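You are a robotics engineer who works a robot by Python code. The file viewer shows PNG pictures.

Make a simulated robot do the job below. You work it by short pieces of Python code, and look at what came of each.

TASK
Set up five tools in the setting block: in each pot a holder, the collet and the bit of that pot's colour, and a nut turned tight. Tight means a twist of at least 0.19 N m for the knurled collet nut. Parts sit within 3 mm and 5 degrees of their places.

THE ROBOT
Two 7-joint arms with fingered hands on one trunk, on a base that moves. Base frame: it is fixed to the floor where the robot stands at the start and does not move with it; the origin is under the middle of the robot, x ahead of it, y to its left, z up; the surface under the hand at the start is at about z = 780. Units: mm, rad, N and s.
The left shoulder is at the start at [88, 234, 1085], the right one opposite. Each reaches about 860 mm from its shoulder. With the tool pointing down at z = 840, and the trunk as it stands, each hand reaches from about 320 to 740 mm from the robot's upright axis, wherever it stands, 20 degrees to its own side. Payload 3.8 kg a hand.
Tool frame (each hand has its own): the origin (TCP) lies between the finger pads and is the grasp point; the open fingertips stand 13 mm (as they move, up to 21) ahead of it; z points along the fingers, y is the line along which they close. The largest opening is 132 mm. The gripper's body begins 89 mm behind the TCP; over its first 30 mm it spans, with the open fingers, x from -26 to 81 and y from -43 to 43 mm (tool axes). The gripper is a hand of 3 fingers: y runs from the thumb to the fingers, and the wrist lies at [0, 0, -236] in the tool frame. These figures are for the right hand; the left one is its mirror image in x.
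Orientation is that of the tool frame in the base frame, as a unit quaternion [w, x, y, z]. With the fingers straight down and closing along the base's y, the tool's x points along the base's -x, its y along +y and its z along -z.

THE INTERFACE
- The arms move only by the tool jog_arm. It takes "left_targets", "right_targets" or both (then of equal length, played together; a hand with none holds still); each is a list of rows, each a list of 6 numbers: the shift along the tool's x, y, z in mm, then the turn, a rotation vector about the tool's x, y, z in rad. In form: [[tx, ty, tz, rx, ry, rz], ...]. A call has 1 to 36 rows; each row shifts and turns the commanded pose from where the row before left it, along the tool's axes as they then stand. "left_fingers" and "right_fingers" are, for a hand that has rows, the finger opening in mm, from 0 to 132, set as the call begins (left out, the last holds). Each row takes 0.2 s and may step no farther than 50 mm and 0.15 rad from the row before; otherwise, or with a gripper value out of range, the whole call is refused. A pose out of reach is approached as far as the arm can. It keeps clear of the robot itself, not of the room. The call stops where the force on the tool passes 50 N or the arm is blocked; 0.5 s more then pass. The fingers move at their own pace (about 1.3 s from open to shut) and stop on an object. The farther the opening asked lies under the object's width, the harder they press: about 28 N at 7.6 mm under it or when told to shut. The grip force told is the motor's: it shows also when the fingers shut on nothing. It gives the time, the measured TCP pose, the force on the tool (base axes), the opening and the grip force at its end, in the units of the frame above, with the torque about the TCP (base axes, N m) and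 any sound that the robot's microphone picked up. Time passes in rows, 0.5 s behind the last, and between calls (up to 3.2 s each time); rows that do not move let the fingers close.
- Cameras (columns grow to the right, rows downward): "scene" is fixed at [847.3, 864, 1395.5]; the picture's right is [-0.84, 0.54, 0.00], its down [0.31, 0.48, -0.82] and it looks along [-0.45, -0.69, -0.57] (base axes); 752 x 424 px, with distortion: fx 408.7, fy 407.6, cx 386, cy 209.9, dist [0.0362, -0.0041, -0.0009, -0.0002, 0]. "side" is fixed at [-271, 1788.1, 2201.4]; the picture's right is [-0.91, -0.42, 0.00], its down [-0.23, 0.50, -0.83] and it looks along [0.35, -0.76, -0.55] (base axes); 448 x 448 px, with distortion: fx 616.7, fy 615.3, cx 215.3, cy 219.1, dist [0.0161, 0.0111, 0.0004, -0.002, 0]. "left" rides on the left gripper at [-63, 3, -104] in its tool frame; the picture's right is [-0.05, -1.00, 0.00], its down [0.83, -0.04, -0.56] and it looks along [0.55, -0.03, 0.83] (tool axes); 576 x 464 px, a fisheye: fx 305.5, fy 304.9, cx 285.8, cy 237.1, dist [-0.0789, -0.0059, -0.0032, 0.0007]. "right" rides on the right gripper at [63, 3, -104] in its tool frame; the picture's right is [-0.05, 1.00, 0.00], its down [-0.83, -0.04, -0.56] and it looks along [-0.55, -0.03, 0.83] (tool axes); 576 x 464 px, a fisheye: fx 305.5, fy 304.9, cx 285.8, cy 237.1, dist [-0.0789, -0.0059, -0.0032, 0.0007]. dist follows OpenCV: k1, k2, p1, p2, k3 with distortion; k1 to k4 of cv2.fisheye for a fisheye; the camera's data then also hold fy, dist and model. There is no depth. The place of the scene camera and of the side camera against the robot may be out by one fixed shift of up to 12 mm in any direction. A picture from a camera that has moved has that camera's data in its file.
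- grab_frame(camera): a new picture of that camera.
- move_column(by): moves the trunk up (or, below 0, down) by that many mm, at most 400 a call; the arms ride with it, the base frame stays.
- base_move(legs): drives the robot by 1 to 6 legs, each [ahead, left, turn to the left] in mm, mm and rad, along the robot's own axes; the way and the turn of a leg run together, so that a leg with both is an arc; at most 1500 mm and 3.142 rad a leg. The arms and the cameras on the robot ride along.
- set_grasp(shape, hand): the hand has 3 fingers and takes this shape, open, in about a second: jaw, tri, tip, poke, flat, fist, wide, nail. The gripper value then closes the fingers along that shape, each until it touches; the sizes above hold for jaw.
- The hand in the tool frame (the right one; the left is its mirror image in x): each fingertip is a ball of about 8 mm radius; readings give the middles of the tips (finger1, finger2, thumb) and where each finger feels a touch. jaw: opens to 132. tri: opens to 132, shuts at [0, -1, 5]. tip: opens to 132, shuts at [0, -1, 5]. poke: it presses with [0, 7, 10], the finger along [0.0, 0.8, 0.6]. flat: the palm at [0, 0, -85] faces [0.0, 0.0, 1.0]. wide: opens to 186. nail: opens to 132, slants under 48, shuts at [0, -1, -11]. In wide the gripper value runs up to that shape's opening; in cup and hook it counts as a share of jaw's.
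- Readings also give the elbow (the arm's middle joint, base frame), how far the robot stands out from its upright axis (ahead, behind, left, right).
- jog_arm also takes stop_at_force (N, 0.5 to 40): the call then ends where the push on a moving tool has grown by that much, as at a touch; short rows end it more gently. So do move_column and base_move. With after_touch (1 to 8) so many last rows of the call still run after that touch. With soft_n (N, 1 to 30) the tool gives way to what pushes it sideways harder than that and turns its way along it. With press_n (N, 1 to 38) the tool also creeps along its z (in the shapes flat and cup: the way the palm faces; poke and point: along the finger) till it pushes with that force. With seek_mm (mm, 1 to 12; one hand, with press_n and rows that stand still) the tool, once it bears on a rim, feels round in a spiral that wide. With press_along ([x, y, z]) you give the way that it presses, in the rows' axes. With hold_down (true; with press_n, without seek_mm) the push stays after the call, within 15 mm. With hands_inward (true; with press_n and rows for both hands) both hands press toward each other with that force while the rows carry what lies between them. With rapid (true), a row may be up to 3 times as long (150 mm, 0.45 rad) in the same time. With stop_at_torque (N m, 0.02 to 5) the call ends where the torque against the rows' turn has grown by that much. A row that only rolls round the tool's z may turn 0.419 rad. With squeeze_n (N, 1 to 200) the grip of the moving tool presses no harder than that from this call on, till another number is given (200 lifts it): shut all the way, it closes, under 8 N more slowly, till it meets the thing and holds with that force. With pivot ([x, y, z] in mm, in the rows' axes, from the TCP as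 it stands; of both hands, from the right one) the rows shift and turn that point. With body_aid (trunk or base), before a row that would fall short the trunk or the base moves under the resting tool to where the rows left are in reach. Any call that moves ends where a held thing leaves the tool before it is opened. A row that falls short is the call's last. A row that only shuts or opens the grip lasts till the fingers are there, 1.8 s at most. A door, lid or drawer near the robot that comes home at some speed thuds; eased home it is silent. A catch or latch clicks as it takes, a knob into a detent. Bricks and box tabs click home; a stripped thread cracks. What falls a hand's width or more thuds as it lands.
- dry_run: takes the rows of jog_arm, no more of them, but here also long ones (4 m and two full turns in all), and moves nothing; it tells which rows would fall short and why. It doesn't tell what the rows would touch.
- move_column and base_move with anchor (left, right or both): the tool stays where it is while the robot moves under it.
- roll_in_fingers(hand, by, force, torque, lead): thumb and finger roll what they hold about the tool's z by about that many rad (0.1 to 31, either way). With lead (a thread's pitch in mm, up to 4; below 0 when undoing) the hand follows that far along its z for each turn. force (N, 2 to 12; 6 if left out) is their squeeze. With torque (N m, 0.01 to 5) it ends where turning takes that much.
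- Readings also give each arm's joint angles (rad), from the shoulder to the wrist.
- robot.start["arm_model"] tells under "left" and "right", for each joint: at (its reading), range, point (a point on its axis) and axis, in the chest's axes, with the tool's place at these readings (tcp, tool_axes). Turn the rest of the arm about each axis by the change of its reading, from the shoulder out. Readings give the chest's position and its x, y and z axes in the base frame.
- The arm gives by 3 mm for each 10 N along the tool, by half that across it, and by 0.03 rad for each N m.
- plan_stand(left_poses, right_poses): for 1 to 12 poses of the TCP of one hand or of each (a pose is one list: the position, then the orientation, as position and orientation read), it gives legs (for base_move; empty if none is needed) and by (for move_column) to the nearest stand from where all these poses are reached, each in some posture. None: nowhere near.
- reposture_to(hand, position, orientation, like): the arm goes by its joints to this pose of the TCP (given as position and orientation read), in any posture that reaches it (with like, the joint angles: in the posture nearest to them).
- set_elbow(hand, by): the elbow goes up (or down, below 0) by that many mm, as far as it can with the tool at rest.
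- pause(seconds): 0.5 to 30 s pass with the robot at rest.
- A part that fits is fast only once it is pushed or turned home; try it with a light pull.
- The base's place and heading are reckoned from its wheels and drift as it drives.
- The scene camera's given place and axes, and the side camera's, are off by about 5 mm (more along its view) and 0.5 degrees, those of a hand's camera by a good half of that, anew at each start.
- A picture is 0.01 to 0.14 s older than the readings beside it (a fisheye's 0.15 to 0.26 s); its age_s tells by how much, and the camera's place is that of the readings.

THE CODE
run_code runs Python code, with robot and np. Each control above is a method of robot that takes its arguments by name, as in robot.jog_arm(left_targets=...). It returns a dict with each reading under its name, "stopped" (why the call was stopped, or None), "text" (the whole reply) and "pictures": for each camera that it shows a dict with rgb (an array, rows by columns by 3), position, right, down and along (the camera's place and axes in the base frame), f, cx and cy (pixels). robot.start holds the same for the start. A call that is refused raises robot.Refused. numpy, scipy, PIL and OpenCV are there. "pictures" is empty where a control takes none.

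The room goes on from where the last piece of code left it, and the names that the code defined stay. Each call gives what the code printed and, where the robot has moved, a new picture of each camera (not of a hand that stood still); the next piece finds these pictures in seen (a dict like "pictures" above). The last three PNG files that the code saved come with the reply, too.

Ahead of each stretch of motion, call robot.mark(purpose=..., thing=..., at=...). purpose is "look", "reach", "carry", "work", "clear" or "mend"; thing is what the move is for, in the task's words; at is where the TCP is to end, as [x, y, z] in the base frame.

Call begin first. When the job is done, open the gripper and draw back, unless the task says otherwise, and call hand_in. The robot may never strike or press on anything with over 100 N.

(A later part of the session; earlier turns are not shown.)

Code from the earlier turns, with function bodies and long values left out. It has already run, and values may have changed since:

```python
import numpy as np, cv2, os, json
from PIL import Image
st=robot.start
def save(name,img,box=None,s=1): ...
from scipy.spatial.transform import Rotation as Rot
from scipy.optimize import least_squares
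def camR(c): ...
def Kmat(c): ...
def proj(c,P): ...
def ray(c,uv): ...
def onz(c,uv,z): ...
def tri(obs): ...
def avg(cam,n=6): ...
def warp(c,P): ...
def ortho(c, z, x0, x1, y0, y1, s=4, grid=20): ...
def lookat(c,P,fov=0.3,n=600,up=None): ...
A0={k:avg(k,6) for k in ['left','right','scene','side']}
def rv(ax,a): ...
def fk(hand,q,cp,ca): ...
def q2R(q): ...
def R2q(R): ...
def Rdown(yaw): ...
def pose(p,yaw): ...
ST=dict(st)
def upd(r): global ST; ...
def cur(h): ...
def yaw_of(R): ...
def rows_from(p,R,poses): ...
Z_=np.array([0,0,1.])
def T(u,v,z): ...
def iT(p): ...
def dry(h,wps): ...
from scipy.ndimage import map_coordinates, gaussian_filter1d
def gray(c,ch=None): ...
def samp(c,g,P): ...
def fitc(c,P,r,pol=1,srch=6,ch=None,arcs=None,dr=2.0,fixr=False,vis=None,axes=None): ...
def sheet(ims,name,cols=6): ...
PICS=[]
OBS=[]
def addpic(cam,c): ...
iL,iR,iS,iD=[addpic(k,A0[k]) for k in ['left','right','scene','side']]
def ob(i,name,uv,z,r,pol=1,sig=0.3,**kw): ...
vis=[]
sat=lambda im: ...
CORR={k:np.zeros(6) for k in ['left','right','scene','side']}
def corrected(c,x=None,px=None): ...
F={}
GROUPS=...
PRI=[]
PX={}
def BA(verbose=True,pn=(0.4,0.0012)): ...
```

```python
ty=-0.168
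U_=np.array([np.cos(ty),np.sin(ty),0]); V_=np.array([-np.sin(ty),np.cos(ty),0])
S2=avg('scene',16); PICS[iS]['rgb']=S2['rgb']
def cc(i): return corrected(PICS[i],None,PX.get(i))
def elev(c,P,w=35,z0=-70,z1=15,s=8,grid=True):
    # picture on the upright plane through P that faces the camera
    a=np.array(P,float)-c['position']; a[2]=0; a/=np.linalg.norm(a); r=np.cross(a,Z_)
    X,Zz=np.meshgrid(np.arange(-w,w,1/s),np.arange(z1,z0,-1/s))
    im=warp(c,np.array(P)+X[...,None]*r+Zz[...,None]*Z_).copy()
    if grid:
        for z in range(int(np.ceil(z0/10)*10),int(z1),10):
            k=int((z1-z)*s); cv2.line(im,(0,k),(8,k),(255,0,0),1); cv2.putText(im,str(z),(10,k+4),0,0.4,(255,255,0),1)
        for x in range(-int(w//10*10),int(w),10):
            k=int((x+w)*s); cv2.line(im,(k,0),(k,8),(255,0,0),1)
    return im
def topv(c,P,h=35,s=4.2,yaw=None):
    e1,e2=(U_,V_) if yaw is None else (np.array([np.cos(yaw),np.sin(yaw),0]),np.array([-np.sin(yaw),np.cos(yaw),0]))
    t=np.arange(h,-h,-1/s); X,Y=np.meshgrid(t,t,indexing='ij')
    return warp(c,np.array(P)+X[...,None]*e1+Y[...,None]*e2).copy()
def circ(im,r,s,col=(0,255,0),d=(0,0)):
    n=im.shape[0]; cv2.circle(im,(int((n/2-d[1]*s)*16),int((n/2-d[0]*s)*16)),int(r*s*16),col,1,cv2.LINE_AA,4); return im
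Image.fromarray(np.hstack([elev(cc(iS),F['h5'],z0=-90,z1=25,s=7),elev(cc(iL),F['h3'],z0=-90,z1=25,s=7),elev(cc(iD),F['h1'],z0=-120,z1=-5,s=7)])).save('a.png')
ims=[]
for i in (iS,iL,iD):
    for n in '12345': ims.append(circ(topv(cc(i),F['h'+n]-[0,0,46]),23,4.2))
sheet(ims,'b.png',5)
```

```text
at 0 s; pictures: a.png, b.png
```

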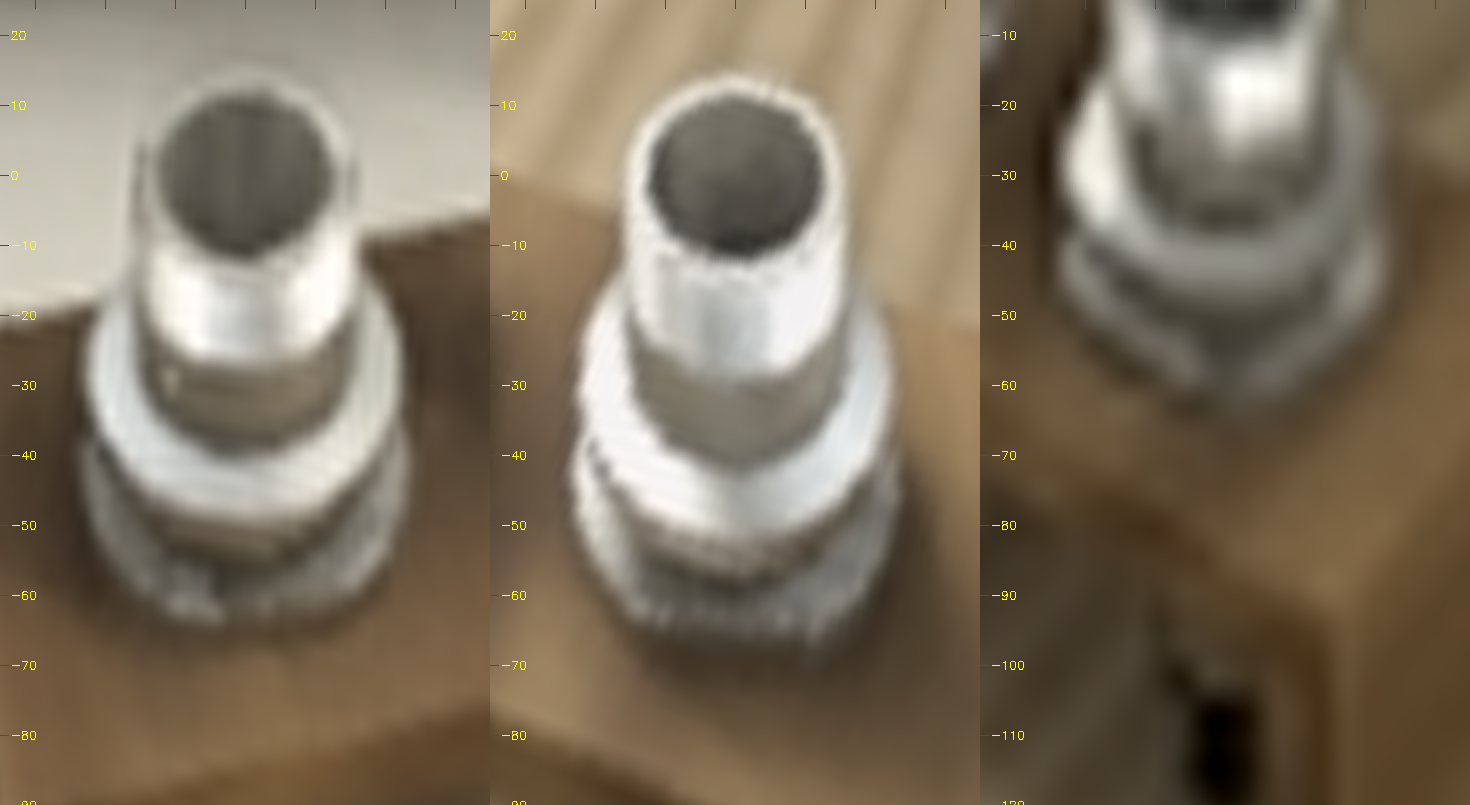

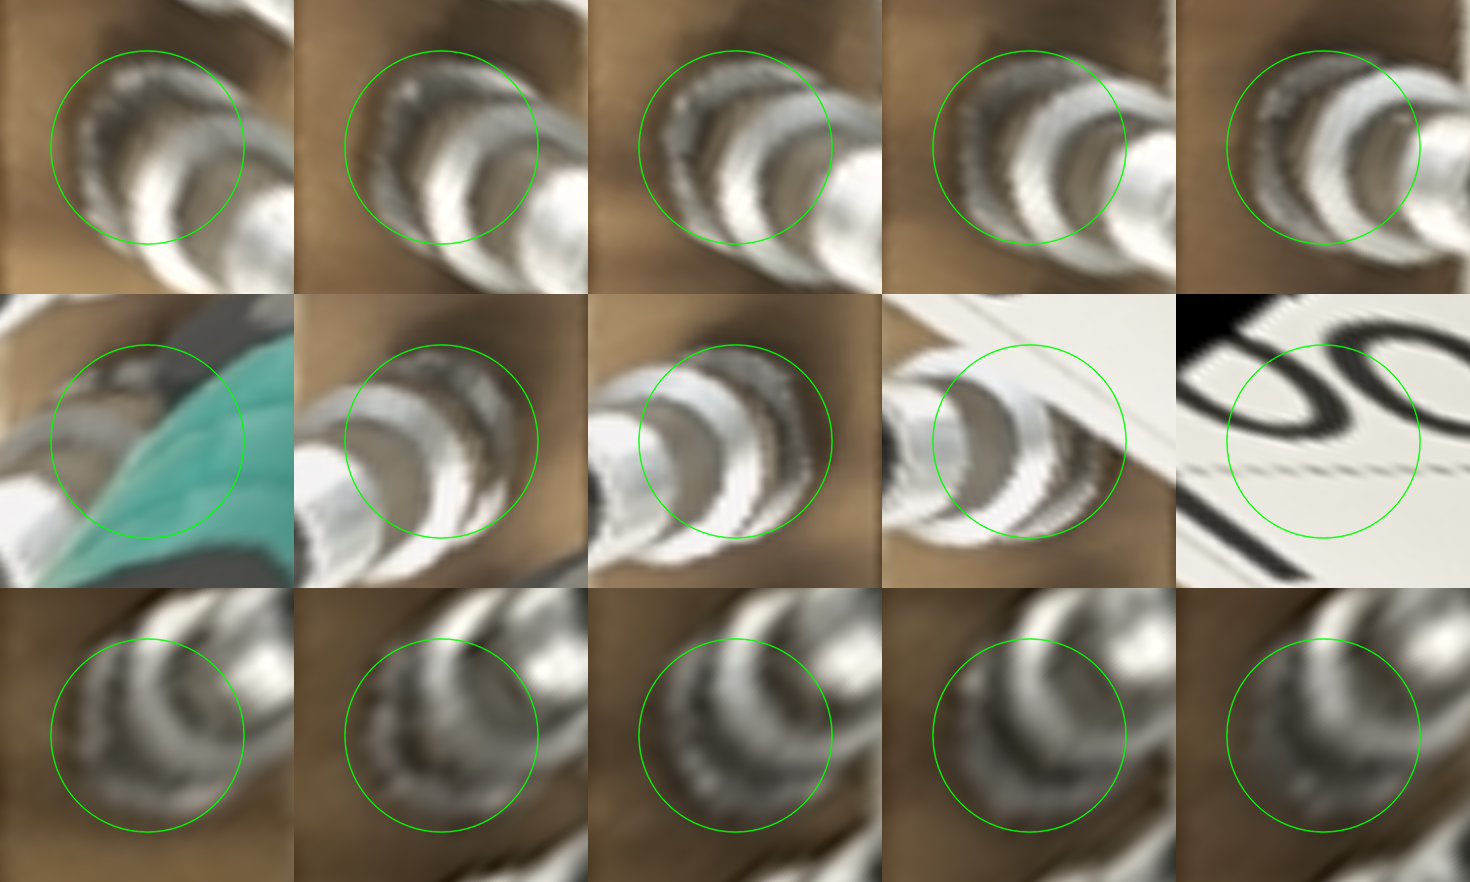

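```python
def chroma(im):
    return 200*(im[...,0]-im[...,2])/(im.sum(2)/3+10)
def outline(th,yaw,R=22.5,d=19.):
    # th in table frame; flats face yaw+-90deg
    return np.minimum(R,d/np.maximum(np.abs(np.sin(th-yaw)),1e-3))
def sil(c,P,dz=46,span=70):
    g=gray(c,lambda im:(im[...,0]-im[...,2])); a=iT(np.array(c['position'])-P); a0=np.arctan2(a[1],a[0])
    th=a0+np.radians(np.arange(-span,span+1,2.)); rs=np.arange(10,32,0.1)
    Dv=np.cos(th)[:,None]*U_+np.sin(th)[:,None]*V_
    PP=P-dz*Z_+Dv[:,None]*rs[None,:,None]
    pr=samp(c,gray(c,chroma),PP)
    out=[]
    for p in pr:
        hi=np.median(p[rs>26]); thr=0.5*(hi+25)
        k=np.where((p<thr)&(rs<27))[0]
        out.append(rs[k[-1]] if len(k) else np.nan)
    return th,np.array(out)
import matplotlib; matplotlib.use('Agg'); import matplotlib.pyplot as plt
fig,ax=plt.subplots(3,5,figsize=(18,11))
for a,i in enumerate((iS,iL,iD)):
    for b,n in enumerate('12345'):
        if i==iL and n in '15': continue
        c=cc(i); th,r=sil(c,F['h'+n]); ok=np.isfinite(r); th,r=th[ok],r[ok]
        av=iT(np.array(c['position'])-F['h'+n]); a0=np.arctan2(av[1],av[0])
        best=None
        for y0 in np.radians([-20,-10,0,10,20]):
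            def f(x):
                px=r*np.cos(th)-x[1]*np.cos(a0)-x[3]*np.sin(a0); py=r*np.sin(th)-x[1]*np.sin(a0)+x[3]*np.cos(a0)
                return np.r_[np.hypot(px,py)-outline(np.arctan2(py,px),x[0],22.5+x[2],18.5+x[2]),x[3]*2,x[2]*0.5]
            s=least_squares(f,[y0,0,0,0],loss='soft_l1',f_scale=0.3)
            if best is None or s.cost<best.cost: best=s
        x=best.x; print(PICS[i]['cam'],n,'yaw %.1f'%np.degrees(x[0]),x[1:],round(best.cost,2))
        ax[a,b].plot(-r*np.sin(th),r*np.cos(th),'.'); tt=np.radians(np.arange(361)); ro=outline(tt,x[0],22.5+x[2],18.5+x[2])
        ax[a,b].plot(-(ro*np.sin(tt)+x[1]*np.sin(a0)-x[3]*np.cos(a0)),ro*np.cos(tt)+x[1]*np.cos(a0)+x[3]*np.sin(a0)); ax[a,b].axis('equal')
plt.tight_layout(); plt.savefig('a.png',dpi=80); plt.close()
```

```text
Traceback (most recent call last):
  File "code12", line 19, in <module>
    import matplotlib; matplotlib.use('Agg'); import matplotlib.pyplot as plt
    ^^^^^^^^^^^^^^^^^
ModuleNotFoundError: No module named 'matplotlib'
at 0 s; pictures: none, as the robot has not moved
```

```python
ims=[]
def fityaw(c,P,dz=46,span=70,R=22.5,d=18.5,ims=None):
    th,r=sil(c,P,dz,span); ok=np.isfinite(r); th,r=th[ok],r[ok]
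    av=iT(np.array(c['position'])-P); a0=np.arctan2(av[1],av[0]); best=None
    for y0 in np.radians([-20,-10,0,10,20]):
        def f(x):
            px=r*np.cos(th)-x[1]*np.cos(a0)-x[3]*np.sin(a0); py=r*np.sin(th)-x[1]*np.sin(a0)+x[3]*np.cos(a0)
            return np.r_[np.hypot(px,py)-outline(np.arctan2(py,px),x[0],R+x[2],d+x[2]),x[3]*2,x[2]*0.5]
        s=least_squares(f,[y0,0,0,0],loss='soft_l1',f_scale=0.3)
        if best is None or s.cost<best.cost: best=s
    x=best.x
    if ims is not None:
        im=topv(c,P-dz*Z_); n=im.shape[0]/2
        for a,b in zip(th,r): cv2.circle(im,(int(n-b*np.sin(a)*4.2),int(n-b*np.cos(a)*4.2)),1,(255,0,255),-1)
        tt=np.radians(np.arange(361)); ro=outline(tt,x[0],R+x[2],d+x[2])
        pts=np.c_[n-4.2*(ro*np.sin(tt)+x[1]*np.sin(a0)-x[3]*np.cos(a0)),n-4.2*(ro*np.cos(tt)+x[1]*np.cos(a0)+x[3]*np.sin(a0))]
        cv2.polylines(im,[(pts*16).astype(np.int32)],True,(0,255,0),1,cv2.LINE_AA,4); ims.append(im)
    return np.degrees(x[0]),x[1:],round(best.cost,2)
for i in (iS,iL,iD):
    for n in '12345':
        try: print(PICS[i]['cam'],n,fityaw(cc(i),F['h'+n],ims=ims))
        except Exception as e: print(e); ims.append(np.zeros_like(ims[0]))
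sheet(ims,'a.png',5)
```

```text
scene 1 (np.float64(-22.868177678973076), array([ 0.21, -2.53,  1.86]), np.float64(7.66))
scene 2 (np.float64(-12.351219951572432), array([-3.92,  0.54,  1.1 ]), np.float64(3.0))
scene 3 (np.float64(11.366850899417795), array([-8.9 ,  5.25, -0.76]), np.float64(4.71))
scene 4 (np.float64(-1.6949512305816847), array([-3.75,  0.94, -0.41]), np.float64(6.72))
scene 5 (np.float64(-4.93577477808604), array([-3.06,  0.68, -0.05]), np.float64(2.5))
left 1 (np.float64(-68.26099290091672), array([2.19, 2.32, 1.05]), np.float64(5.66))
left 2 (np.float64(-5.151785984820945), array([-2.21,  0.58, -0.7 ]), np.float64(6.73))
left 3 (np.float64(11.360048504150365), array([-1.23,  0.11, -0.79]), np.float64(2.81))
left 4 (np.float64(-39.78840424920069), array([ 2.29,  1.92, -1.54]), np.float64(12.93))
left 5 (np.float64(-2.192288208819104), array([ 4.1 ,  2.45, -0.17]), np.float64(14.59))
side 1 (np.float64(1.0099557455821053), array([-1.65, -1.02,  0.37]), np.float64(4.89))
side 2 (np.float64(-22.262311878587017), array([-6.24,  2.54,  0.05]), np.float64(7.32))
side 3 (np.float64(10.14529275592361), array([-6.57,  3.53,  0.54]), np.float64(6.91))
side 4 (np.float64(-7.938740269641123), array([-7.17,  3.59,  0.17]), np.float64(5.53))
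side 5 (np.float64(-8.16146751405078), array([-6.08,  2.73,  1.32]), np.float64(4.19))
at 0 s; pictures: a.png
```

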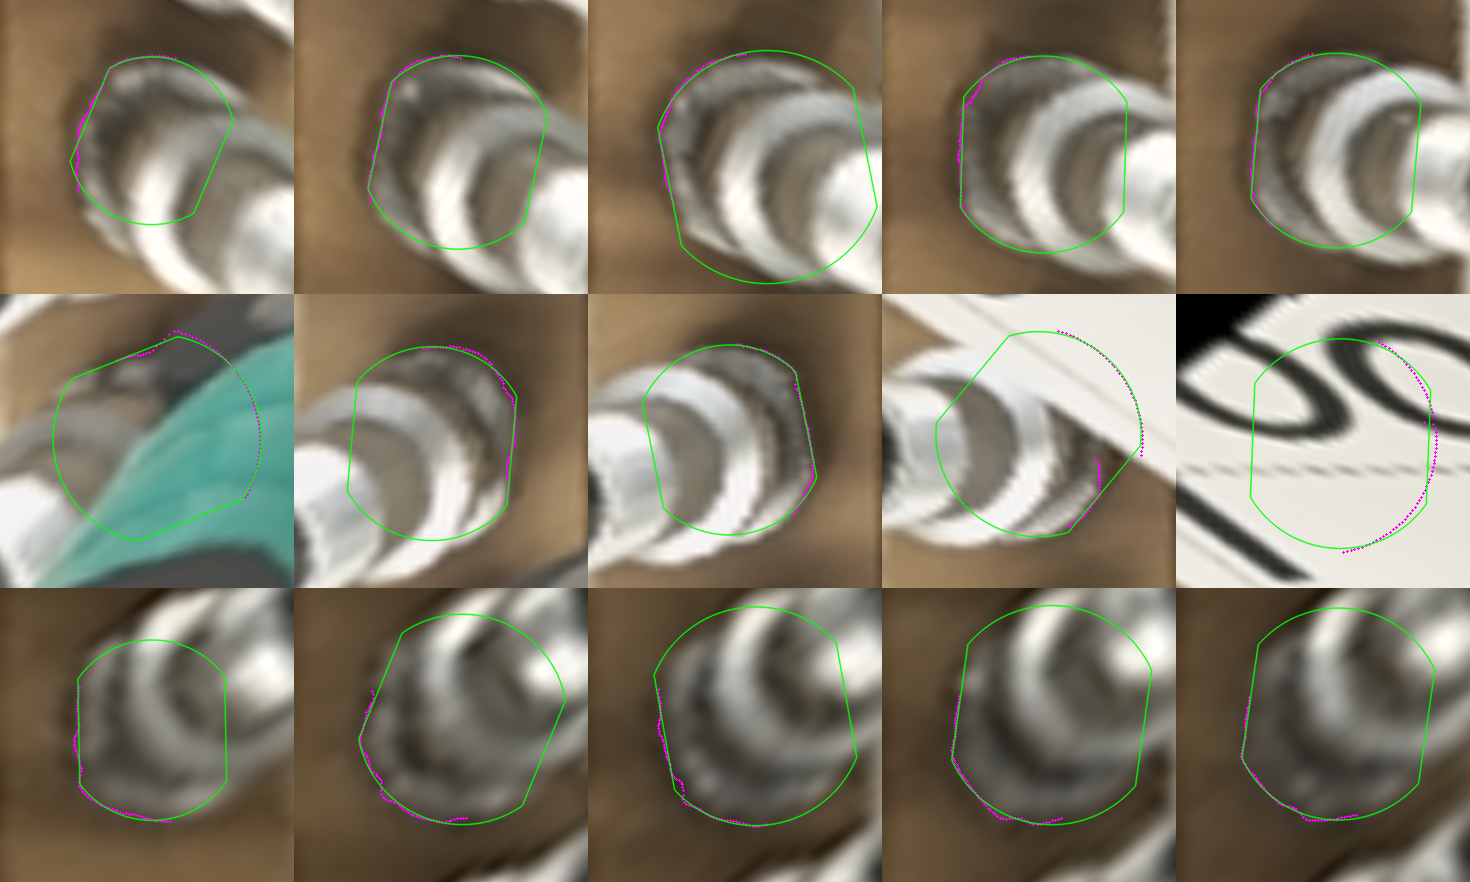

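```python
rr_=lambda u:np.array(u)/5.5+[45,40]-0.41; ss_=lambda u:np.array(u)/12+[240,90]-0.46
for n,a,b,a2,b2 in [('Y',(75,288),(1160,65),(250,230),(1175,303)),('B',(133,553),(940,190),(247,488),(957,332)),('W',(182,808),(712,225),(267,736),(730,365)),('R',(198,1092),(470,195),(305,958),(497,405))]:
    t1=tri([(cc(iR),rr_(a)),(cc(iS),ss_(b))]); t2=tri([(cc(iR),rr_(a2)),(cc(iS),ss_(b2))]); print(n,'tip',t1,'collar',t2,iT(t2[0]))
for n in sorted(F): print(n,iT(F[n]))
KY=300.
def path(p0,y0,wps,vmax=235.,acc=450.,n=None):
    """wps: dicts/tuples (pos,yaw,speed,blend). returns list of (pos,yaw) each 0.2 s"""
    Q=[np.r_[p0,y0*KY]]+[np.r_[w[0],w[1]*KY] for w in wps]; sp=[w[2] if len(w)>2 and w[2] else vmax for w in wps]
    bl=[w[3] if len(w)>3 else 40. for w in wps]
    ln=lambda d: np.maximum(np.linalg.norm(d[...,:3],axis=-1),np.abs(d[...,3])*1.12)
    pts=[Q[0]]; vs=[sp[0]]; a=Q[0]
    for i in range(1,len(Q)):
        if i<len(Q)-1:
            l0,l1=ln(Q[i]-Q[i-1]),ln(Q[i+1]-Q[i]); r0=min(bl[i-1],ln(Q[i]-a)); r1=min(bl[i-1],l1*(0.5 if i<len(Q)-2 else 0.9))
            b=Q[i]+(Q[i-1]-Q[i])*r0/max(l0,1e-9); e=Q[i]+(Q[i+1]-Q[i])*r1/max(l1,1e-9)
        else: b=e=Q[i]
        m=int(ln(b-a)/0.5)
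        for t in np.linspace(0,1,m+2)[1:]: pts.append(a+(b-a)*t); vs.append(sp[i-1])
        if i<len(Q)-1:
            m=int((r0+r1)/0.5)
            for t in np.linspace(0,1,m+2)[1:]: pts.append((1-t)**2*b+2*t*(1-t)*Q[i]+t*t*e); vs.append(sp[i-1]+(sp[i]-sp[i-1])*t)
        a=e
    pts=np.array(pts); vs=np.array(vs,float); ds=ln(np.diff(pts,axis=0)); keep=np.r_[True,ds>1e-6]; pts,vs=pts[keep],vs[keep]; ds=ln(np.diff(pts,axis=0))
    if len(ds)==0: return [(np.array(p0),y0)]*(n or 1)
    tg=np.diff(pts,axis=0)/ds[:,None]; kap=np.linalg.norm(np.diff(tg[:,:3],axis=0),axis=1)/(0.5*(ds[1:]+ds[:-1]))
    vs[1:-1]=np.minimum(vs[1:-1],np.maximum(np.sqrt(acc*1.3/np.maximum(kap,1e-9)),15)); vs[0]=vs[-1]=5
    for i in range(1,len(vs)): vs[i]=min(vs[i],np.sqrt(vs[i-1]**2+2*acc*ds[i-1]))
    for i in range(len(vs)-2,-1,-1): vs[i]=min(vs[i],np.sqrt(vs[i+1]**2+2*acc*ds[i]))
    t=np.r_[0,np.cumsum(ds/(0.5*(vs[1:]+vs[:-1])))]; N=max(int(np.ceil(t[-1]/0.2)),n or 1)
    out=np.array([np.interp(np.linspace(0,t[-1],N+1)[1:],t,pts[:,k]) for k in range(4)]).T
    return [(o[:3],o[3]/KY) for o in out]
YAW={'left':0.,'right':0.}
def curyaw(h):
    y=yaw_of(cur(h)[1]); return YAW[h]+(y-YAW[h]+np.pi)%(2*np.pi)-np.pi
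def mkrows(h,wps,tilt=None,n=None,frm=None,**kw):
    p,R=cur(h) if frm is None else frm; y=curyaw(h); pl=path(p,y,wps,n=n,**kw)
    e0=Rot.from_matrix(Rdown(y).T@R).as_rotvec(); e1=np.zeros(3) if tilt is None else np.array(tilt)
    N=len(pl); poses=[]
    for k,(pp,yy) in enumerate(pl):
        w=(k+1)/N; poses.append((pp,Rdown(yy)@Rot.from_rotvec(e0*(1-w)+e1*w).as_matrix()))
    return rows_from(p,R,poses),pl[-1][1]
LOG=[]
def show(r,hs=('left','right')):
    s='t=%.1f stop=%s'%(r['time_s'],r['stopped'])
    for h in hs:
        p,R=np.array(r[h+'_position']),q2R(r[h+'_orientation']); y=yaw_of(R)
        s+='\n %s p=%s uv=%s yaw-ty=%.1f tilt=%s F=%s M=%s w=%s gf=%s\n   tips=%s q=%s'%(h,p,iT(p)[:2],np.degrees(y-ty),Rot.from_matrix(Rdown(y).T@R).as_rotvec()[:2]*1e3,r[h+'_contact_force'],r[h+'_moment'],r[h+'_grip_width'],r[h+'_finger_force'],r[h+'_fingertips'],r[h+'_joint angles'])
    known=('time_s','left_','right_','trunk travel','robot x','stands out','chest ')
    for l in r['text'].split('\n'):
        if not l.startswith(known) or 'touch' in l or 'mean' in l: s+='\n  | '+l
    print(s)
def jog(hs=None,**kw):
    r=robot.jog_arm(**kw); upd(r); LOG.append((kw,{k:v for k,v in r.items() if k!='pictures'}))
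    show(r,hs or [h for h in('left','right') if h+'_targets' in kw]); return r
def go(h,wps,fingers=None,tilt=None,pad=0,vmax=235.,acc=450.,**kw):
    rows,y=mkrows(h,wps,tilt,vmax=vmax,acc=acc); rows+=[[0.]*6]*pad
    assert len(rows)<=36,len(rows)
    if fingers is not None: kw[h+'_fingers']=fingers
    r=jog(**{h+'_targets':rows},**kw); YAW[h]=y; return r
yL=ty+np.pi/2
rl,_=mkrows('left',[(T(345,390,1035),yL-0.35,None,120),(F['h1']+[0,0,45],yL)])
rr,_=mkrows('right',[(T(420,-300,965),ty)],n=len(rl))
print(len(rl),len(rr)); print(np.array(rl))
print(robot.dry_run(left_targets=rl,right_targets=rr)['text'])
```

```text
Y tip (array([ 242.05, -415.08,  894.69]), [array([-0.3,  0.5]), array([0.2, 0.1])]) collar (array([ 241.94, -416.46,  821.51]), [array([-0.2,  0.4]), array([0.1, 0. ])]) [ 308.17 -370.14  821.51]
B tip (array([ 308.46, -433.65,  865.04]), [array([ 0.5, -0.9]), array([-0.3, -0.2])]) collar (array([ 308.62, -427.68,  822.65]), [array([-0.1,  0.1]), array([0.1, 0. ])]) [ 375.79 -370.05  822.65]
W tip (array([ 375.33, -440.18,  864.61]), [array([-0.1,  0.2]), array([0.1, 0.1])]) collar (array([ 375.36, -439.79,  822.37]), [array([-0.1,  0.1]), array([0.1, 0. ])]) [ 443.61 -370.84  822.37]
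R tip (array([ 441.8 , -449.73,  884.21]), [array([ 0.3, -0.5]), array([-0.2, -0.2])]) collar (array([ 441.99, -452.  ,  820.14]), [array([-0.1,  0.2]), array([0.1, 0.1])]) [ 511.34 -371.74  820.14]
cB [ 307.38 -265.85  815.24]
cG [ 443.24 -265.99  815.23]
cR [ 375.29 -265.9   815.23]
cW [ 511.28 -266.06  815.24]
cY [ 579.34 -266.05  815.23]
h1 [305.31 489.69 900.64]
h2 [373.31 489.6  900.64]
h3 [441.34 489.53 900.65]
h4 [509.38 489.47 900.65]
h5 [577.41 489.4  900.64]
n1 [707.26 -68.62 805.45]
n2 [ 681.86 -164.21  805.44]
n3 [683.35 359.73 805.44]
n4 [775.88 310.48 805.44]
n5 [817.1  510.3  805.44]
pB [337.92 -35.93 866.9 ]
pG [337.76  59.06 866.9 ]
pR [337.44 249.02 866.9 ]
pW [ 338.08 -130.91  866.9 ]
pY [337.6  154.04 866.9 ]
13 13
[[  2.61   5.41   0.92  -0.     0.    -0.03]
 [  6.85  15.31   2.57  -0.     0.    -0.08]
 [  8.96  25.21   4.1   -0.    -0.    -0.13]
 [  6.13  28.14   4.43  -0.    -0.    -0.14]
 [  2.24  28.71   4.43  -0.    -0.    -0.14]
 [ -1.69  28.75   4.44  -0.    -0.    -0.14]
 [ -5.98  28.57   5.44  -0.     0.    -0.14]
 [-11.93  28.77  10.31  -0.     0.    -0.14]
 [-18.41  28.04  16.05  -0.     0.    -0.14]
 [-25.17  26.14  22.42  -0.     0.    -0.14]
 [-27.81  20.02  25.37  -0.     0.    -0.12]
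 [-18.37   9.46  16.97  -0.     0.    -0.07]
 [ -6.76   2.88   6.12  -0.     0.    -0.02]]
every row is in reach
left fingertips at the last pose, as now bent (base frame): [[311.0, 456.0, 942.0], [307.0, 432.0, 942.0], [456.0, 419.0, 943.0]]
right fingertips at the last pose, as now bent (base frame): [[365.0, -292.0, 959.0], [388.0, -296.0, 959.0], [352.0, -441.0, 960.0]]
at 0 s; pictures: scene, side
```

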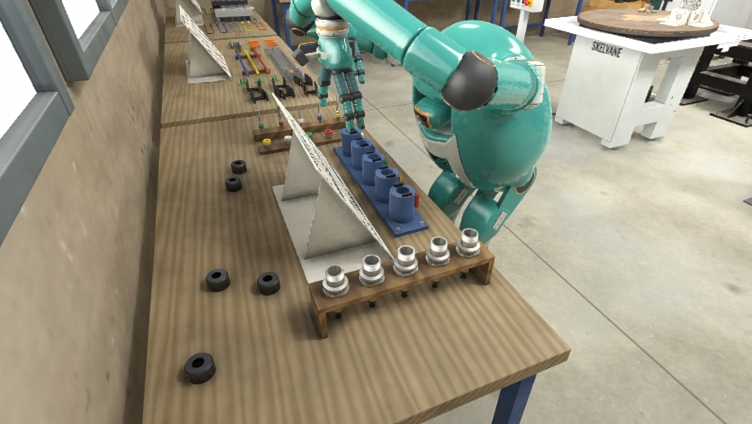

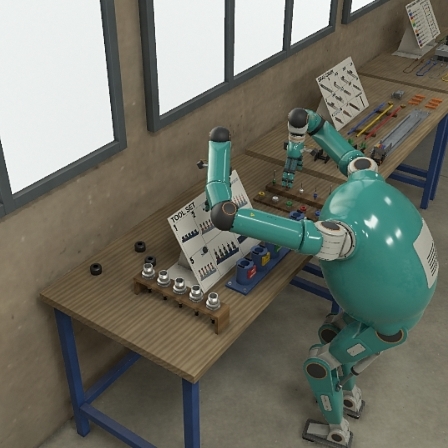

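```python
robot.mark(purpose='reach',thing='holder',at=[float(a) for a in F['h1']+[0,0,-8]])
r=jog(left_targets=rl,right_targets=rr,left_fingers=50,right_fingers=46); YAW['left']=yL; YAW['right']=ty
print(r['text'])
CMD={'left':F['h1']+[0,0,45],'right':T(420,-300,965)}
for h in CMD: print(h,np.array(r[h+'_position'])-CMD[h], fk(h,r[h+'_joint angles'],r['chest position'],r['chest axes'])[0]-CMD[h], r['pictures'][h]['position'])
```

```text
t=3.1 stop=None
 left p=[383.1 432.  945.7] uv=[305.47 489.98] yaw-ty=90.1 tilt=[-1.53 -1.29] F=[-0.3, -0.7, 0.0] M=[-0.03, 0.02, 0.04] w=50.0 gf=0.1
   tips=[[-12.7, 32.6, 5.5], [12.3, 32.7, 5.1], [-0.1, -34.0, 3.7]] q=[1.951, 2.039, -1.363, 2.066, -1.251, 1.567, 0.314]
 right p=[ 366.1 -367.7  964.9] uv=[ 422.43 -301.31] yaw-ty=0.1 tilt=[-1.66  4.15] F=[0.0, 0.0, 0.0] M=[0.0, -0.01, 0.0] w=44.6 gf=0.0
   tips=[[12.0, 29.7, 4.5], [-11.8, 29.5, 5.5], [0.4, -32.5, 3.9]] q=[1.515, 1.997, -0.796, 2.199, 1.995, -1.581, -0.703]
  | left joints allow a turn about the tool's z of: [3.316, -2.618]
  | right joints allow a turn about the tool's z of: [3.665, -2.269]
time_s: 3.1
left_position: [383.1, 432.0, 945.7]
left_orientation: [0.0, -0.646, 0.763, 0.001]
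left_contact_force: [-0.3, -0.7, 0.0]
left_moment: [-0.03, 0.02, 0.04]
left_grip_width: 50.0
left_finger_force: 0.1
left_shape: jaw
left_fingertips: [[-12.7, 32.6, 5.5], [12.3, 32.7, 5.1], [-0.1, -34.0, 3.7]]
left_joint angles: [1.951, 2.039, -1.363, 2.066, -1.251, 1.567, 0.314]
left_elbow: [107.2, 543.1, 1174.6]
right_position: [366.1, -367.7, 964.9]
right_orientation: [-0.002, 0.083, 0.997, 0.001]
right_contact_force: [0.0, 0.0, 0.0]
right_moment: [0.0, -0.01, 0.0]
right_grip_width: 44.6
right_finger_force: 0.0
right_shape: jaw
right_fingertips: [[12.0, 29.7, 4.5], [-11.8, 29.5, 5.5], [0.4, -32.5, 3.9]]
right_joint angles: [1.515, 1.997, -0.796, 2.199, 1.995, -1.581, -0.703]
right_elbow: [120.7, -539.7, 1184.8]
left joints allow a turn about the tool's z of: [3.316, -2.618]
right joints allow a turn about the tool's z of: [3.665, -2.269]
trunk travel left (down, up): [-375.0, 107.0]
robot x, y, heading: [-1.1, -1.8, -0.005]
stands out: [454.0, 280.0, 618.0, 616.0]
chest position: [41.4, 0.1, 1074.5]
chest axes: [[0.8932, 0.0, -0.4497], [0.0, 1.0, 0.0], [0.4497, 0.0, 0.8932]]
Traceback (most recent call last):
  File "code15", line 6, in <module>
    for h in CMD: print(h,np.array(r[h+'_position'])-CMD[h], fk(h,r[h+'_joint angles'],r['chest position'],r['chest axes'])[0]-CMD[h], r['pictures'][h]['position'])
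                                                                                                                                       ~~~~~~~~~~~~~^^^
KeyError: 'left'
at 3 s; pictures: scene, right, left, side
```

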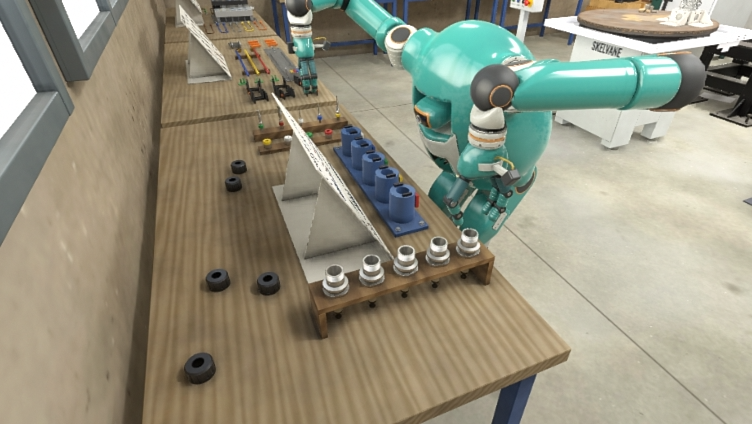

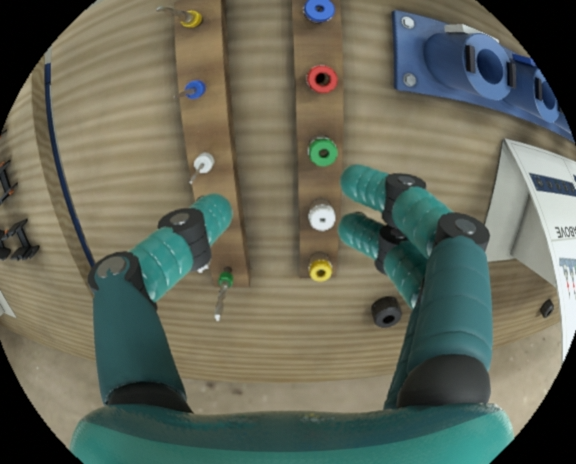

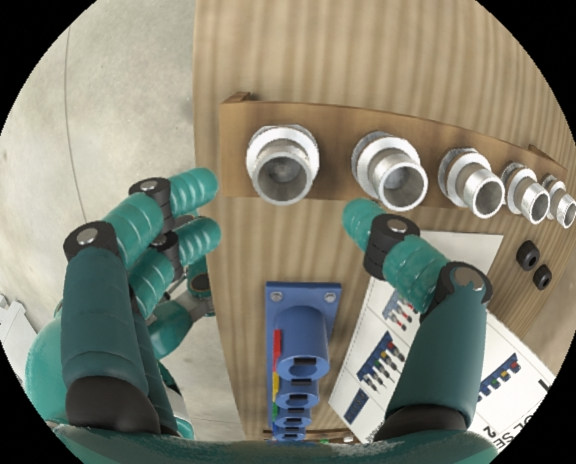

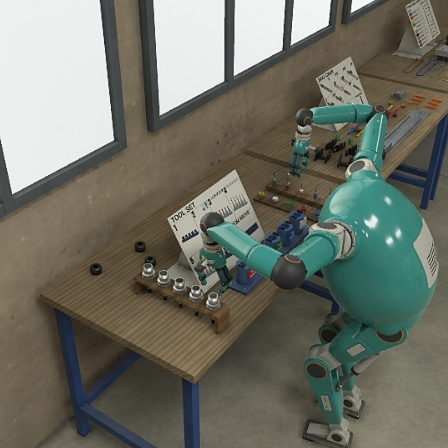

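```python
print(list(r['pictures'].keys()))
def snap(cam,n=3):
    i=addpic(cam,avg(cam,n)); PICS[i]['st']={k:v for k,v in ST.items() if k not in('pictures','text','arm_model')}; return i
i1=snap('left'); i2=snap('right')
for i in (iL,iR): PICS[i]['st']={k:v for k,v in st.items() if k not in('pictures','text','arm_model')}
for i in (iL,i1,iR,i2):
    c=PICS[i]; h=c['cam']; s_=c['st']; p,R=np.array(s_[h+'_position']),q2R(s_[h+'_orientation'])
    pf,Rf,_=fk(h,s_[h+'_joint angles'],s_['chest position'],s_['chest axes'])
    print(h,'cam in tool',R.T@(c['position']-p),Rot.from_matrix(R.T@camR(c)).as_rotvec()*1e3,'| fk',Rf.T@(c['position']-pf),Rot.from_matrix(Rf.T@camR(c)).as_rotvec()*1e3)
def toolview(c,p,R,x,s=5,y=110,z0=-110,z1=40):
    Y,Zz=np.meshgrid(np.arange(-y,y,1/s),np.arange(z0,z1,1/s)); im=warp(c,p+x*R[:,0]+Y[...,None]*R[:,1]+Zz[...,None]*R[:,2]).copy()
    for a in range(-100,101,20): k=int((a+y)*s); cv2.line(im,(k,0),(k,im.shape[0]),(255,255,0) if a else (255,0,0),1); cv2.putText(im,str(a),(k+2,12),0,0.45,(255,0,0),1)
    for a in range(int(np.ceil(z0/20)*20),z1,20): k=int((a-z0)*s); cv2.line(im,(0,k),(im.shape[1],k),(255,255,0) if a else (255,0,0),1); cv2.putText(im,str(a),(2,k-2),0,0.45,(255,0,0),1)
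    return im
Image.fromarray(toolview(cc(i1),*cur('left'),0,s=6)).save('a.png')
save('b.png',PICS[i1]['rgb'],(230,100,576,250),4.2)
```

```text
[]
left cam in tool [ -61.71    3.59 -104.08] [ -454.48   475.93 -1572.95] | fk [ -61.93    4.02 -104.14] [ -449.67   476.95 -1572.18]
left cam in tool [ -62.26    3.96 -103.81] [ -453.12   475.64 -1570.04] | fk [ -62.57    3.84 -103.96] [ -450.16   473.73 -1570.29]
right cam in tool [  61.89    3.6  -102.72] [-451.32 -477.84 1571.88] | fk [  62.72    4.22 -103.87] [-451.84 -476.28 1571.6 ]
right cam in tool [  62.13    4.73 -103.44] [-454.47 -478.47 1571.79] | fk [  61.97    4.18 -104.48] [-451.32 -476.02 1570.01]
at 3 s; pictures: a.png, b.png
```

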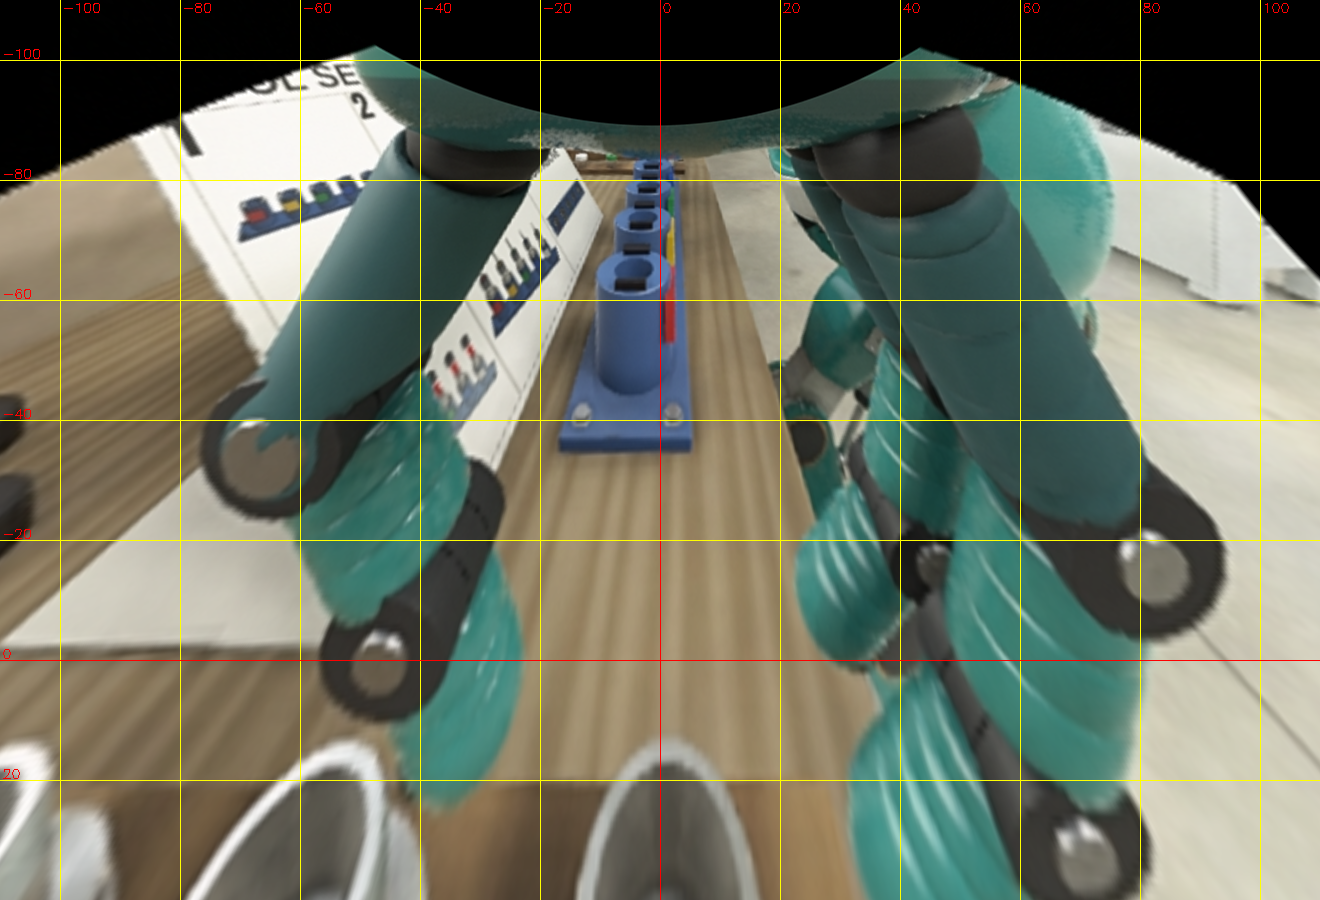

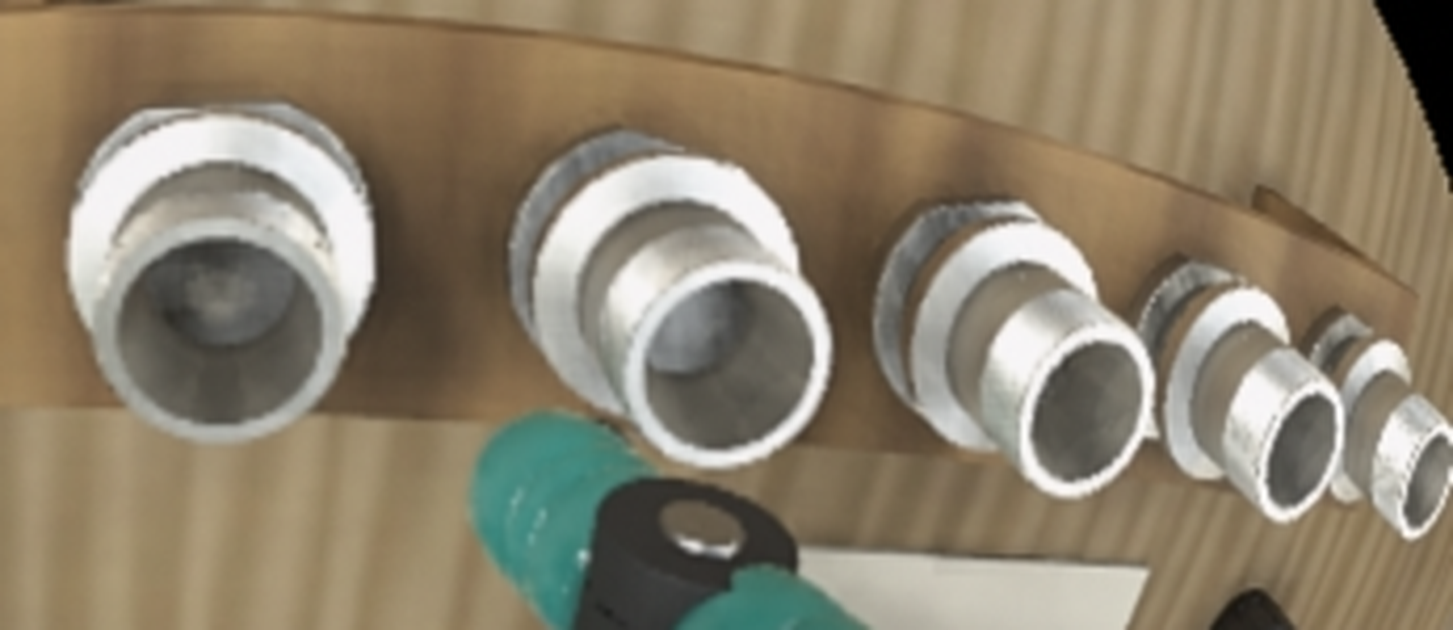

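```python
RAD={'p':16.,'h':12.5,'n':9.}; CR=dict(B=3,R=6,G=4,W=2.2,Y=5)
def obs(i,names,sig=0.25,srch=3,**kw):
    c=cc(i)
    for n in names:
        k=dict(kw)
        if n[0]=='c': r=CR[n[1]]; k.setdefault('ch',sat)
        else: r=RAD[n[0]]
        P,rr,u,rms=fitc(c,F[n],r,1,srch=srch,vis=vis,**k)
        OBS[:]=[o for o in OBS if not(o[0]==i and o[1]==n)]; OBS.append((i,n,u,sig)); print(c['cam'],n,iT(P-F[n]),round(rr,2),round(rms,2))
def BA(verbose=True,pn=(0.3,0.001),only=None):
    names=sorted({o[1] for o in OBS}); cams=list(CORR); hp=sorted({o[0] for o in OBS if PICS[o[0]]['cam'] in('left','right')})
    for n in names:
        if n not in F:
            oo=[(corrected(PICS[i]),u) for i,m,u,s in OBS if m==n]
            F[n]=tri(oo)[0] if len(oo)>1 else onz(*oo[0],850)
    x0=np.concatenate([CORR[k] for k in cams]+[F[n] for n in names]+[PX.get(i,np.zeros(6)) for i in hp])
    byp={}
    for i,n,u,s in OBS: byp.setdefault(i,[]).append((n,u,s))
    ni={n:24+3*j for j,n in enumerate(names)}; pi={i:24+3*len(names)+6*j for j,i in enumerate(hp)}; ci={k:6*j for j,k in enumerate(cams)}
    un=lambda x:({k:x[j:j+6] for k,j in ci.items()},{n:x[j:j+3] for n,j in ni.items()},{i:x[j:j+6] for i,j in pi.items()})
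    blocks=[]
    for i,lst in byp.items():
        def fb(x,i=i,lst=lst,raw=False):
            k=PICS[i]['cam']; c=corrected(PICS[i],x[ci[k]:ci[k]+6],x[pi[i]:pi[i]+6] if i in pi else None)
            e=proj(c,np.array([x[ni[n]:ni[n]+3] for n,u,s in lst]))-np.array([u for n,u,s in lst])
            return e if raw else (e/np.array([s for n,u,s in lst])[:,None]).ravel()
        k=PICS[i]['cam']; idx=list(range(ci[k],ci[k]+6))+(list(range(pi[i],pi[i]+6)) if i in pi else [])+[ni[n]+a for n in {l[0] for l in lst} for a in range(3)]
        blocks.append((fb,idx,True))
    def fp(x):
        C,Fe,px=un(x); res=[]
        for k in cams: res.append(C[k]/(np.array([2.5]*3+[0.005]*3) if k in('left','right') else np.array([9.]*3+[0.009]*3)))
        for g,sz,sl in GROUPS:
            if all(n in Fe for n in g):
                A=np.array([Fe[n] for n in g]); res.append((A[:,2]-A[:,2].mean())/sz)
                if sl: res.append((np.diff(A[:,:2],2,axis=0)/sl).ravel())
        for fn in PRI: res.append(np.atleast_1d(fn(Fe,C)))
        return np.concatenate(res)
    blocks.append((fp,list(range(24+3*len(names))),False))
    w0=np.zeros(len(x0))
    for i,j in pi.items(): w0[j:j+6]=1/np.array([pn[0]]*3+[pn[1]]*3)**2
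    x=x0.copy()
    for it in range(12):
        Hh=np.diag(w0+1e-6); g=w0*x
        for fb,idx,rob in blocks:
            r0=fb(x); J=np.zeros((len(r0),len(idx)))
            for a,j in enumerate(idx):
                xx=x.copy(); xx[j]+=1e-5; J[:,a]=(fb(xx)-r0)/1e-5
            w=1/np.sqrt(1+(r0/2)**2) if (rob and it>1) else np.ones(len(r0))
            Hh[np.ix_(idx,idx)]+=J.T@(J*w[:,None]); g[idx]+=J.T@(w*r0)
        dx=-np.linalg.solve(Hh,g); x+=dx
        if it>2 and np.abs(dx).max()<5e-3: break
    C,Fe,px=un(x); CORR.update(C); F.update(Fe); PX.update(px); Cs,Fs,_=un(np.sqrt(np.diag(np.linalg.inv(Hh))))
    if verbose:
        for (fb,_,_),(i,lst) in zip(blocks,byp.items()):
            if only is None or i in only: print(i,PICS[i]['cam'],' '.join('%s(%.1f,%.1f)'%(l[0],a,b) for l,(a,b) in zip(lst,fb(x,raw=True))), px.get(i,np.zeros(6))*[1,1,1,1e3,1e3,1e3])
        for k in cams[:2]: print(k,C[k]*[1,1,1,1e3,1e3,1e3],Cs[k]*[1,1,1,1e3,1e3,1e3])
        print(' '.join('%s%s±%s\n'%(n,iT(Fe[n]),np.round(Fs[n],1)) for n in names))
vis=[]
obs(i1,['h1','h2','h3','h4','h5']); obs(i1,['pR'],sig=0.6); obs(i1,['n3','n4'],sig=0.6)
obs(i2,['cB','cR','cG','cW','cY']); obs(i2,['pW','n2'],sig=0.4)
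sheet(vis,'a.png'); BA()
```

```text
left h1 [-1.04 -1.23  0.  ] 12.75 0.16
left h2 [-1.33 -0.55  0.  ] 12.67 0.15
left h3 [-1.79  0.    0.  ] 12.54 0.16
left h4 [-2.47  0.68  0.  ] 12.32 0.29
left h5 [-3.39  1.29  0.  ] 12.19 0.36
left pR [-1.13  1.    0.  ] 16.01 0.16
left n3 [-3.32  2.96  0.  ] 8.73 0.16
left n4 [-4.1   4.32  0.  ] 9.02 0.58
right cB [1.92 0.53 0.  ] 3.46 0.15
right cR [2.33 0.57 0.  ] 6.23 0.15
right cG [2.27 0.37 0.  ] 4.38 0.15
right cW [ 2.84 -0.05  0.  ] 2.16 0.31
right cY [ 3.33 -0.47  0.  ] 4.95 0.18
right pW [2.68 0.93 0.  ] 16.12 0.13
right n2 [ 3.98 -0.32  0.  ] 8.72 0.15
0 left pR(0.1,0.0) pY(0.0,-0.0) pG(-0.0,0.0) h2(0.1,-0.0) h3(0.0,-0.0) h4(-0.2,0.0) n1(-0.1,-0.1) n2(0.0,-0.1) cB(-0.2,-0.1) cR(-0.2,0.0) cG(-0.1,-0.0) [-0.   -0.03 -0.07  0.18 -0.25  0.39]
1 right pR(0.1,-0.0) pY(0.0,-0.0) pG(0.1,0.1) pB(0.1,0.1) pW(0.0,0.1) n1(-0.0,-0.2) n2(-0.2,0.0) cB(-0.0,-0.1) cR(-0.2,0.1) cG(0.1,0.2) cW(0.1,-0.1) cY(-0.3,0.0) [ 0.26  0.04  0.19  0.22 -0.95 -0.29]
2 scene pR(0.1,0.1) pY(0.2,0.2) pG(0.1,-0.0) h1(-0.0,-0.2) h2(-0.1,-0.1) h3(-0.0,0.0) h4(0.0,0.1) h5(0.0,0.1) n1(-0.1,-0.2) n2(-0.2,-0.2) n3(0.1,0.1) n4(0.1,0.1) n5(0.0,-0.1) cR(0.2,0.2) cY(-0.3,-0.1) [0. 0. 0. 0. 0. 0.]
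3 side h1(0.2,-0.2) h2(0.1,-0.1) h3(0.1,0.1) h4(-0.1,-0.0) h5(-0.0,-0.1) n3(-0.3,0.1) n4(-0.4,0.2) n5(-0.4,0.1) cR(0.3,-0.2) cY(0.2,-0.3) pR(0.3,0.6) pY(-0.4,0.4) [0. 0. 0. 0. 0. 0.]
4 left h1(0.0,-0.1) h2(-0.0,0.0) h3(-0.0,-0.0) h4(-0.0,0.0) h5(0.0,0.1) pR(0.0,0.2) n3(0.1,0.2) n4(-0.0,0.3) [-0.01 -0.02  0.04 -0.37 -0.3  -0.53]
5 right cB(0.1,0.0) cR(-0.1,-0.1) cG(-0.0,0.2) cW(0.0,-0.0) cY(0.1,-0.1) pW(-0.2,-0.4) n2(0.1,-0.1) [-0.25 -0.   -0.15 -0.13  0.81  0.73]
left [ 1.51  0.17  2.72 -1.82  1.74  5.12] [1.05 1.36 1.62 2.48 1.94 2.  ]
right [-0.12  2.55 -1.55 -4.32  5.43 -9.56] [1.26 1.51 1.67 2.49 2.16 2.19]
cB[ 309.36 -267.45  815.35]±[1.2 1.2 2. ]
 cG[ 445.47 -267.1   815.34]±[1.3 1.2 2. ]
 cR[ 377.41 -267.18  815.35]±[1.2 1.2 2. ]
 cW[ 513.84 -267.14  815.35]±[1.4 1.3 2. ]
 cY[ 582.31 -267.15  815.35]±[1.6 1.4 2. ]
 h1[304.45 488.45 900.12]±[0.9 0.8 1.9]
 h2[372.65 489.12 900.13]±[1.  0.9 1.9]
 h3[440.82 489.75 900.14]±[1.2 0.9 1.8]
 h4[508.96 490.39 900.12]±[1.3 1.  1.8]
 h5[577.06 491.05 900.12]±[1.5 1.1 1.9]
 n1[709.33 -68.46 805.56]±[1.6 1.5 2. ]
 n2[ 684.66 -164.71  805.56]±[1.6 1.4 2. ]
 n3[683.03 362.64 805.56]±[1.7 1.5 2. ]
 n4[775.65 314.33 805.56]±[1.9 1.8 2. ]
 n5[815.71 513.75 805.56]±[2.2 2.  2. ]
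 pB[339.09 -37.11 866.48]±[0.9 0.9 1.9]
 pG[338.52  58.   866.48]±[0.9 0.7 1.9]
 pR[337.39 248.22 866.48]±[0.8 0.6 1.9]
 pW[ 339.65 -132.21  866.49]±[1.1 1.  1.9]
 pY[337.95 153.1  866.48]±[0.8 0.6 1.9]
at 3 s; pictures: a.png
```

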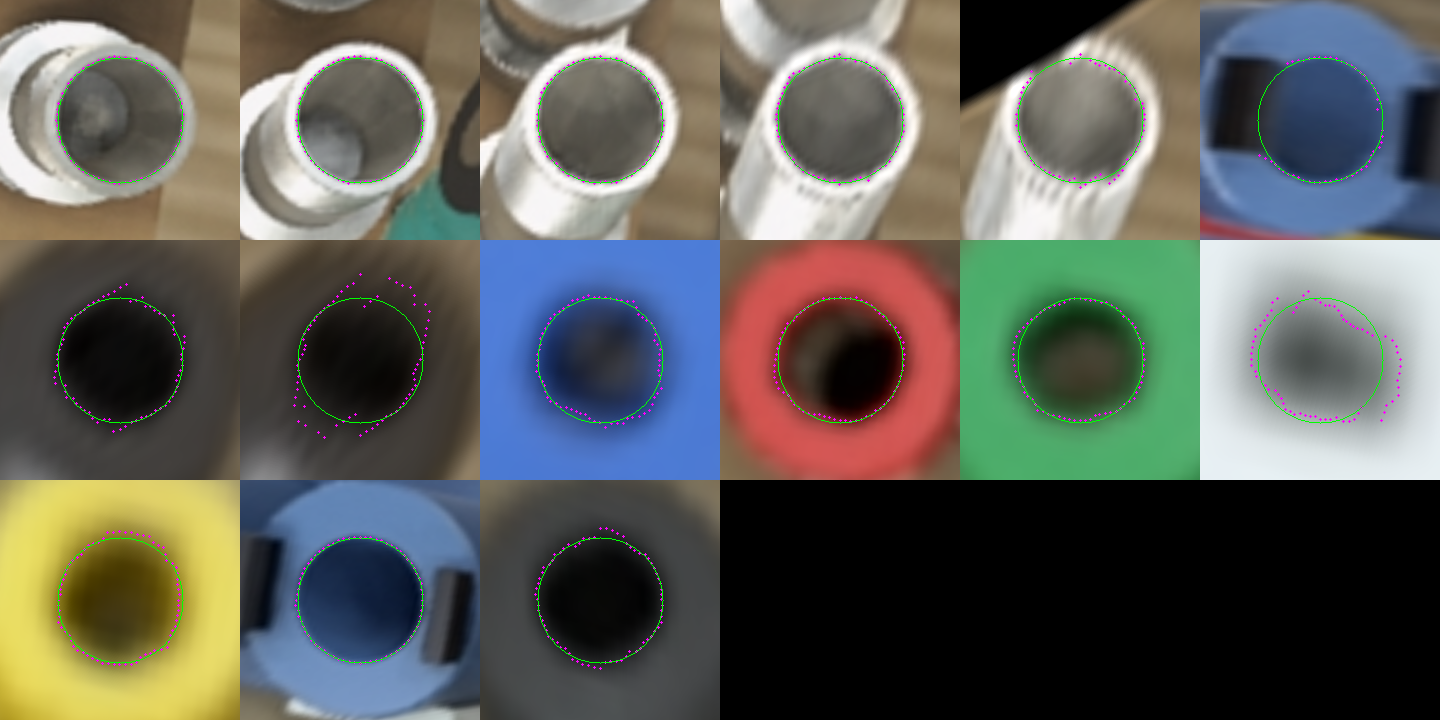

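```python
ims=[]
for n in '12345':
    try: print(n,fityaw(cc(i1),F['h'+n],dz=43,span=65,ims=ims))
    except Exception as e: print(e); ims.append(np.zeros_like(ims[0]))
sheet(ims,'a.png',5)
sheet([circ(topv(cc(i1),F['h'+n]-[0,0,42],h=30,s=8),22.5,8) for n in '123451'],'b.png',3)
sheet([topv(cc(i),F[n]+[0,0,5],h=35,s=7) for i,n in [(iR,'pW'),(iR,'pB'),(iL,'pR'),(iL,'pY'),(i2,'pW'),(i1,'pR')]],'c.png',3)
```

```text
1 (np.float64(5.32611730516416), array([ 2.25, -0.16, -0.14]), np.float64(3.0))
2 (np.float64(-13.21976551553849), array([-2.23,  2.51,  0.46]), np.float64(2.04))
3 (np.float64(15.60954340422063), array([-3.69,  3.45,  1.12]), np.float64(1.88))
4 (np.float64(53.21331295547849), array([ 4.44, -0.35, -2.65]), np.float64(8.22))
5 (np.float64(40.17996030585706), array([ 2.58,  1.58, -1.67]), np.float64(6.27))
at 3 s; pictures: a.png, b.png, c.png
```

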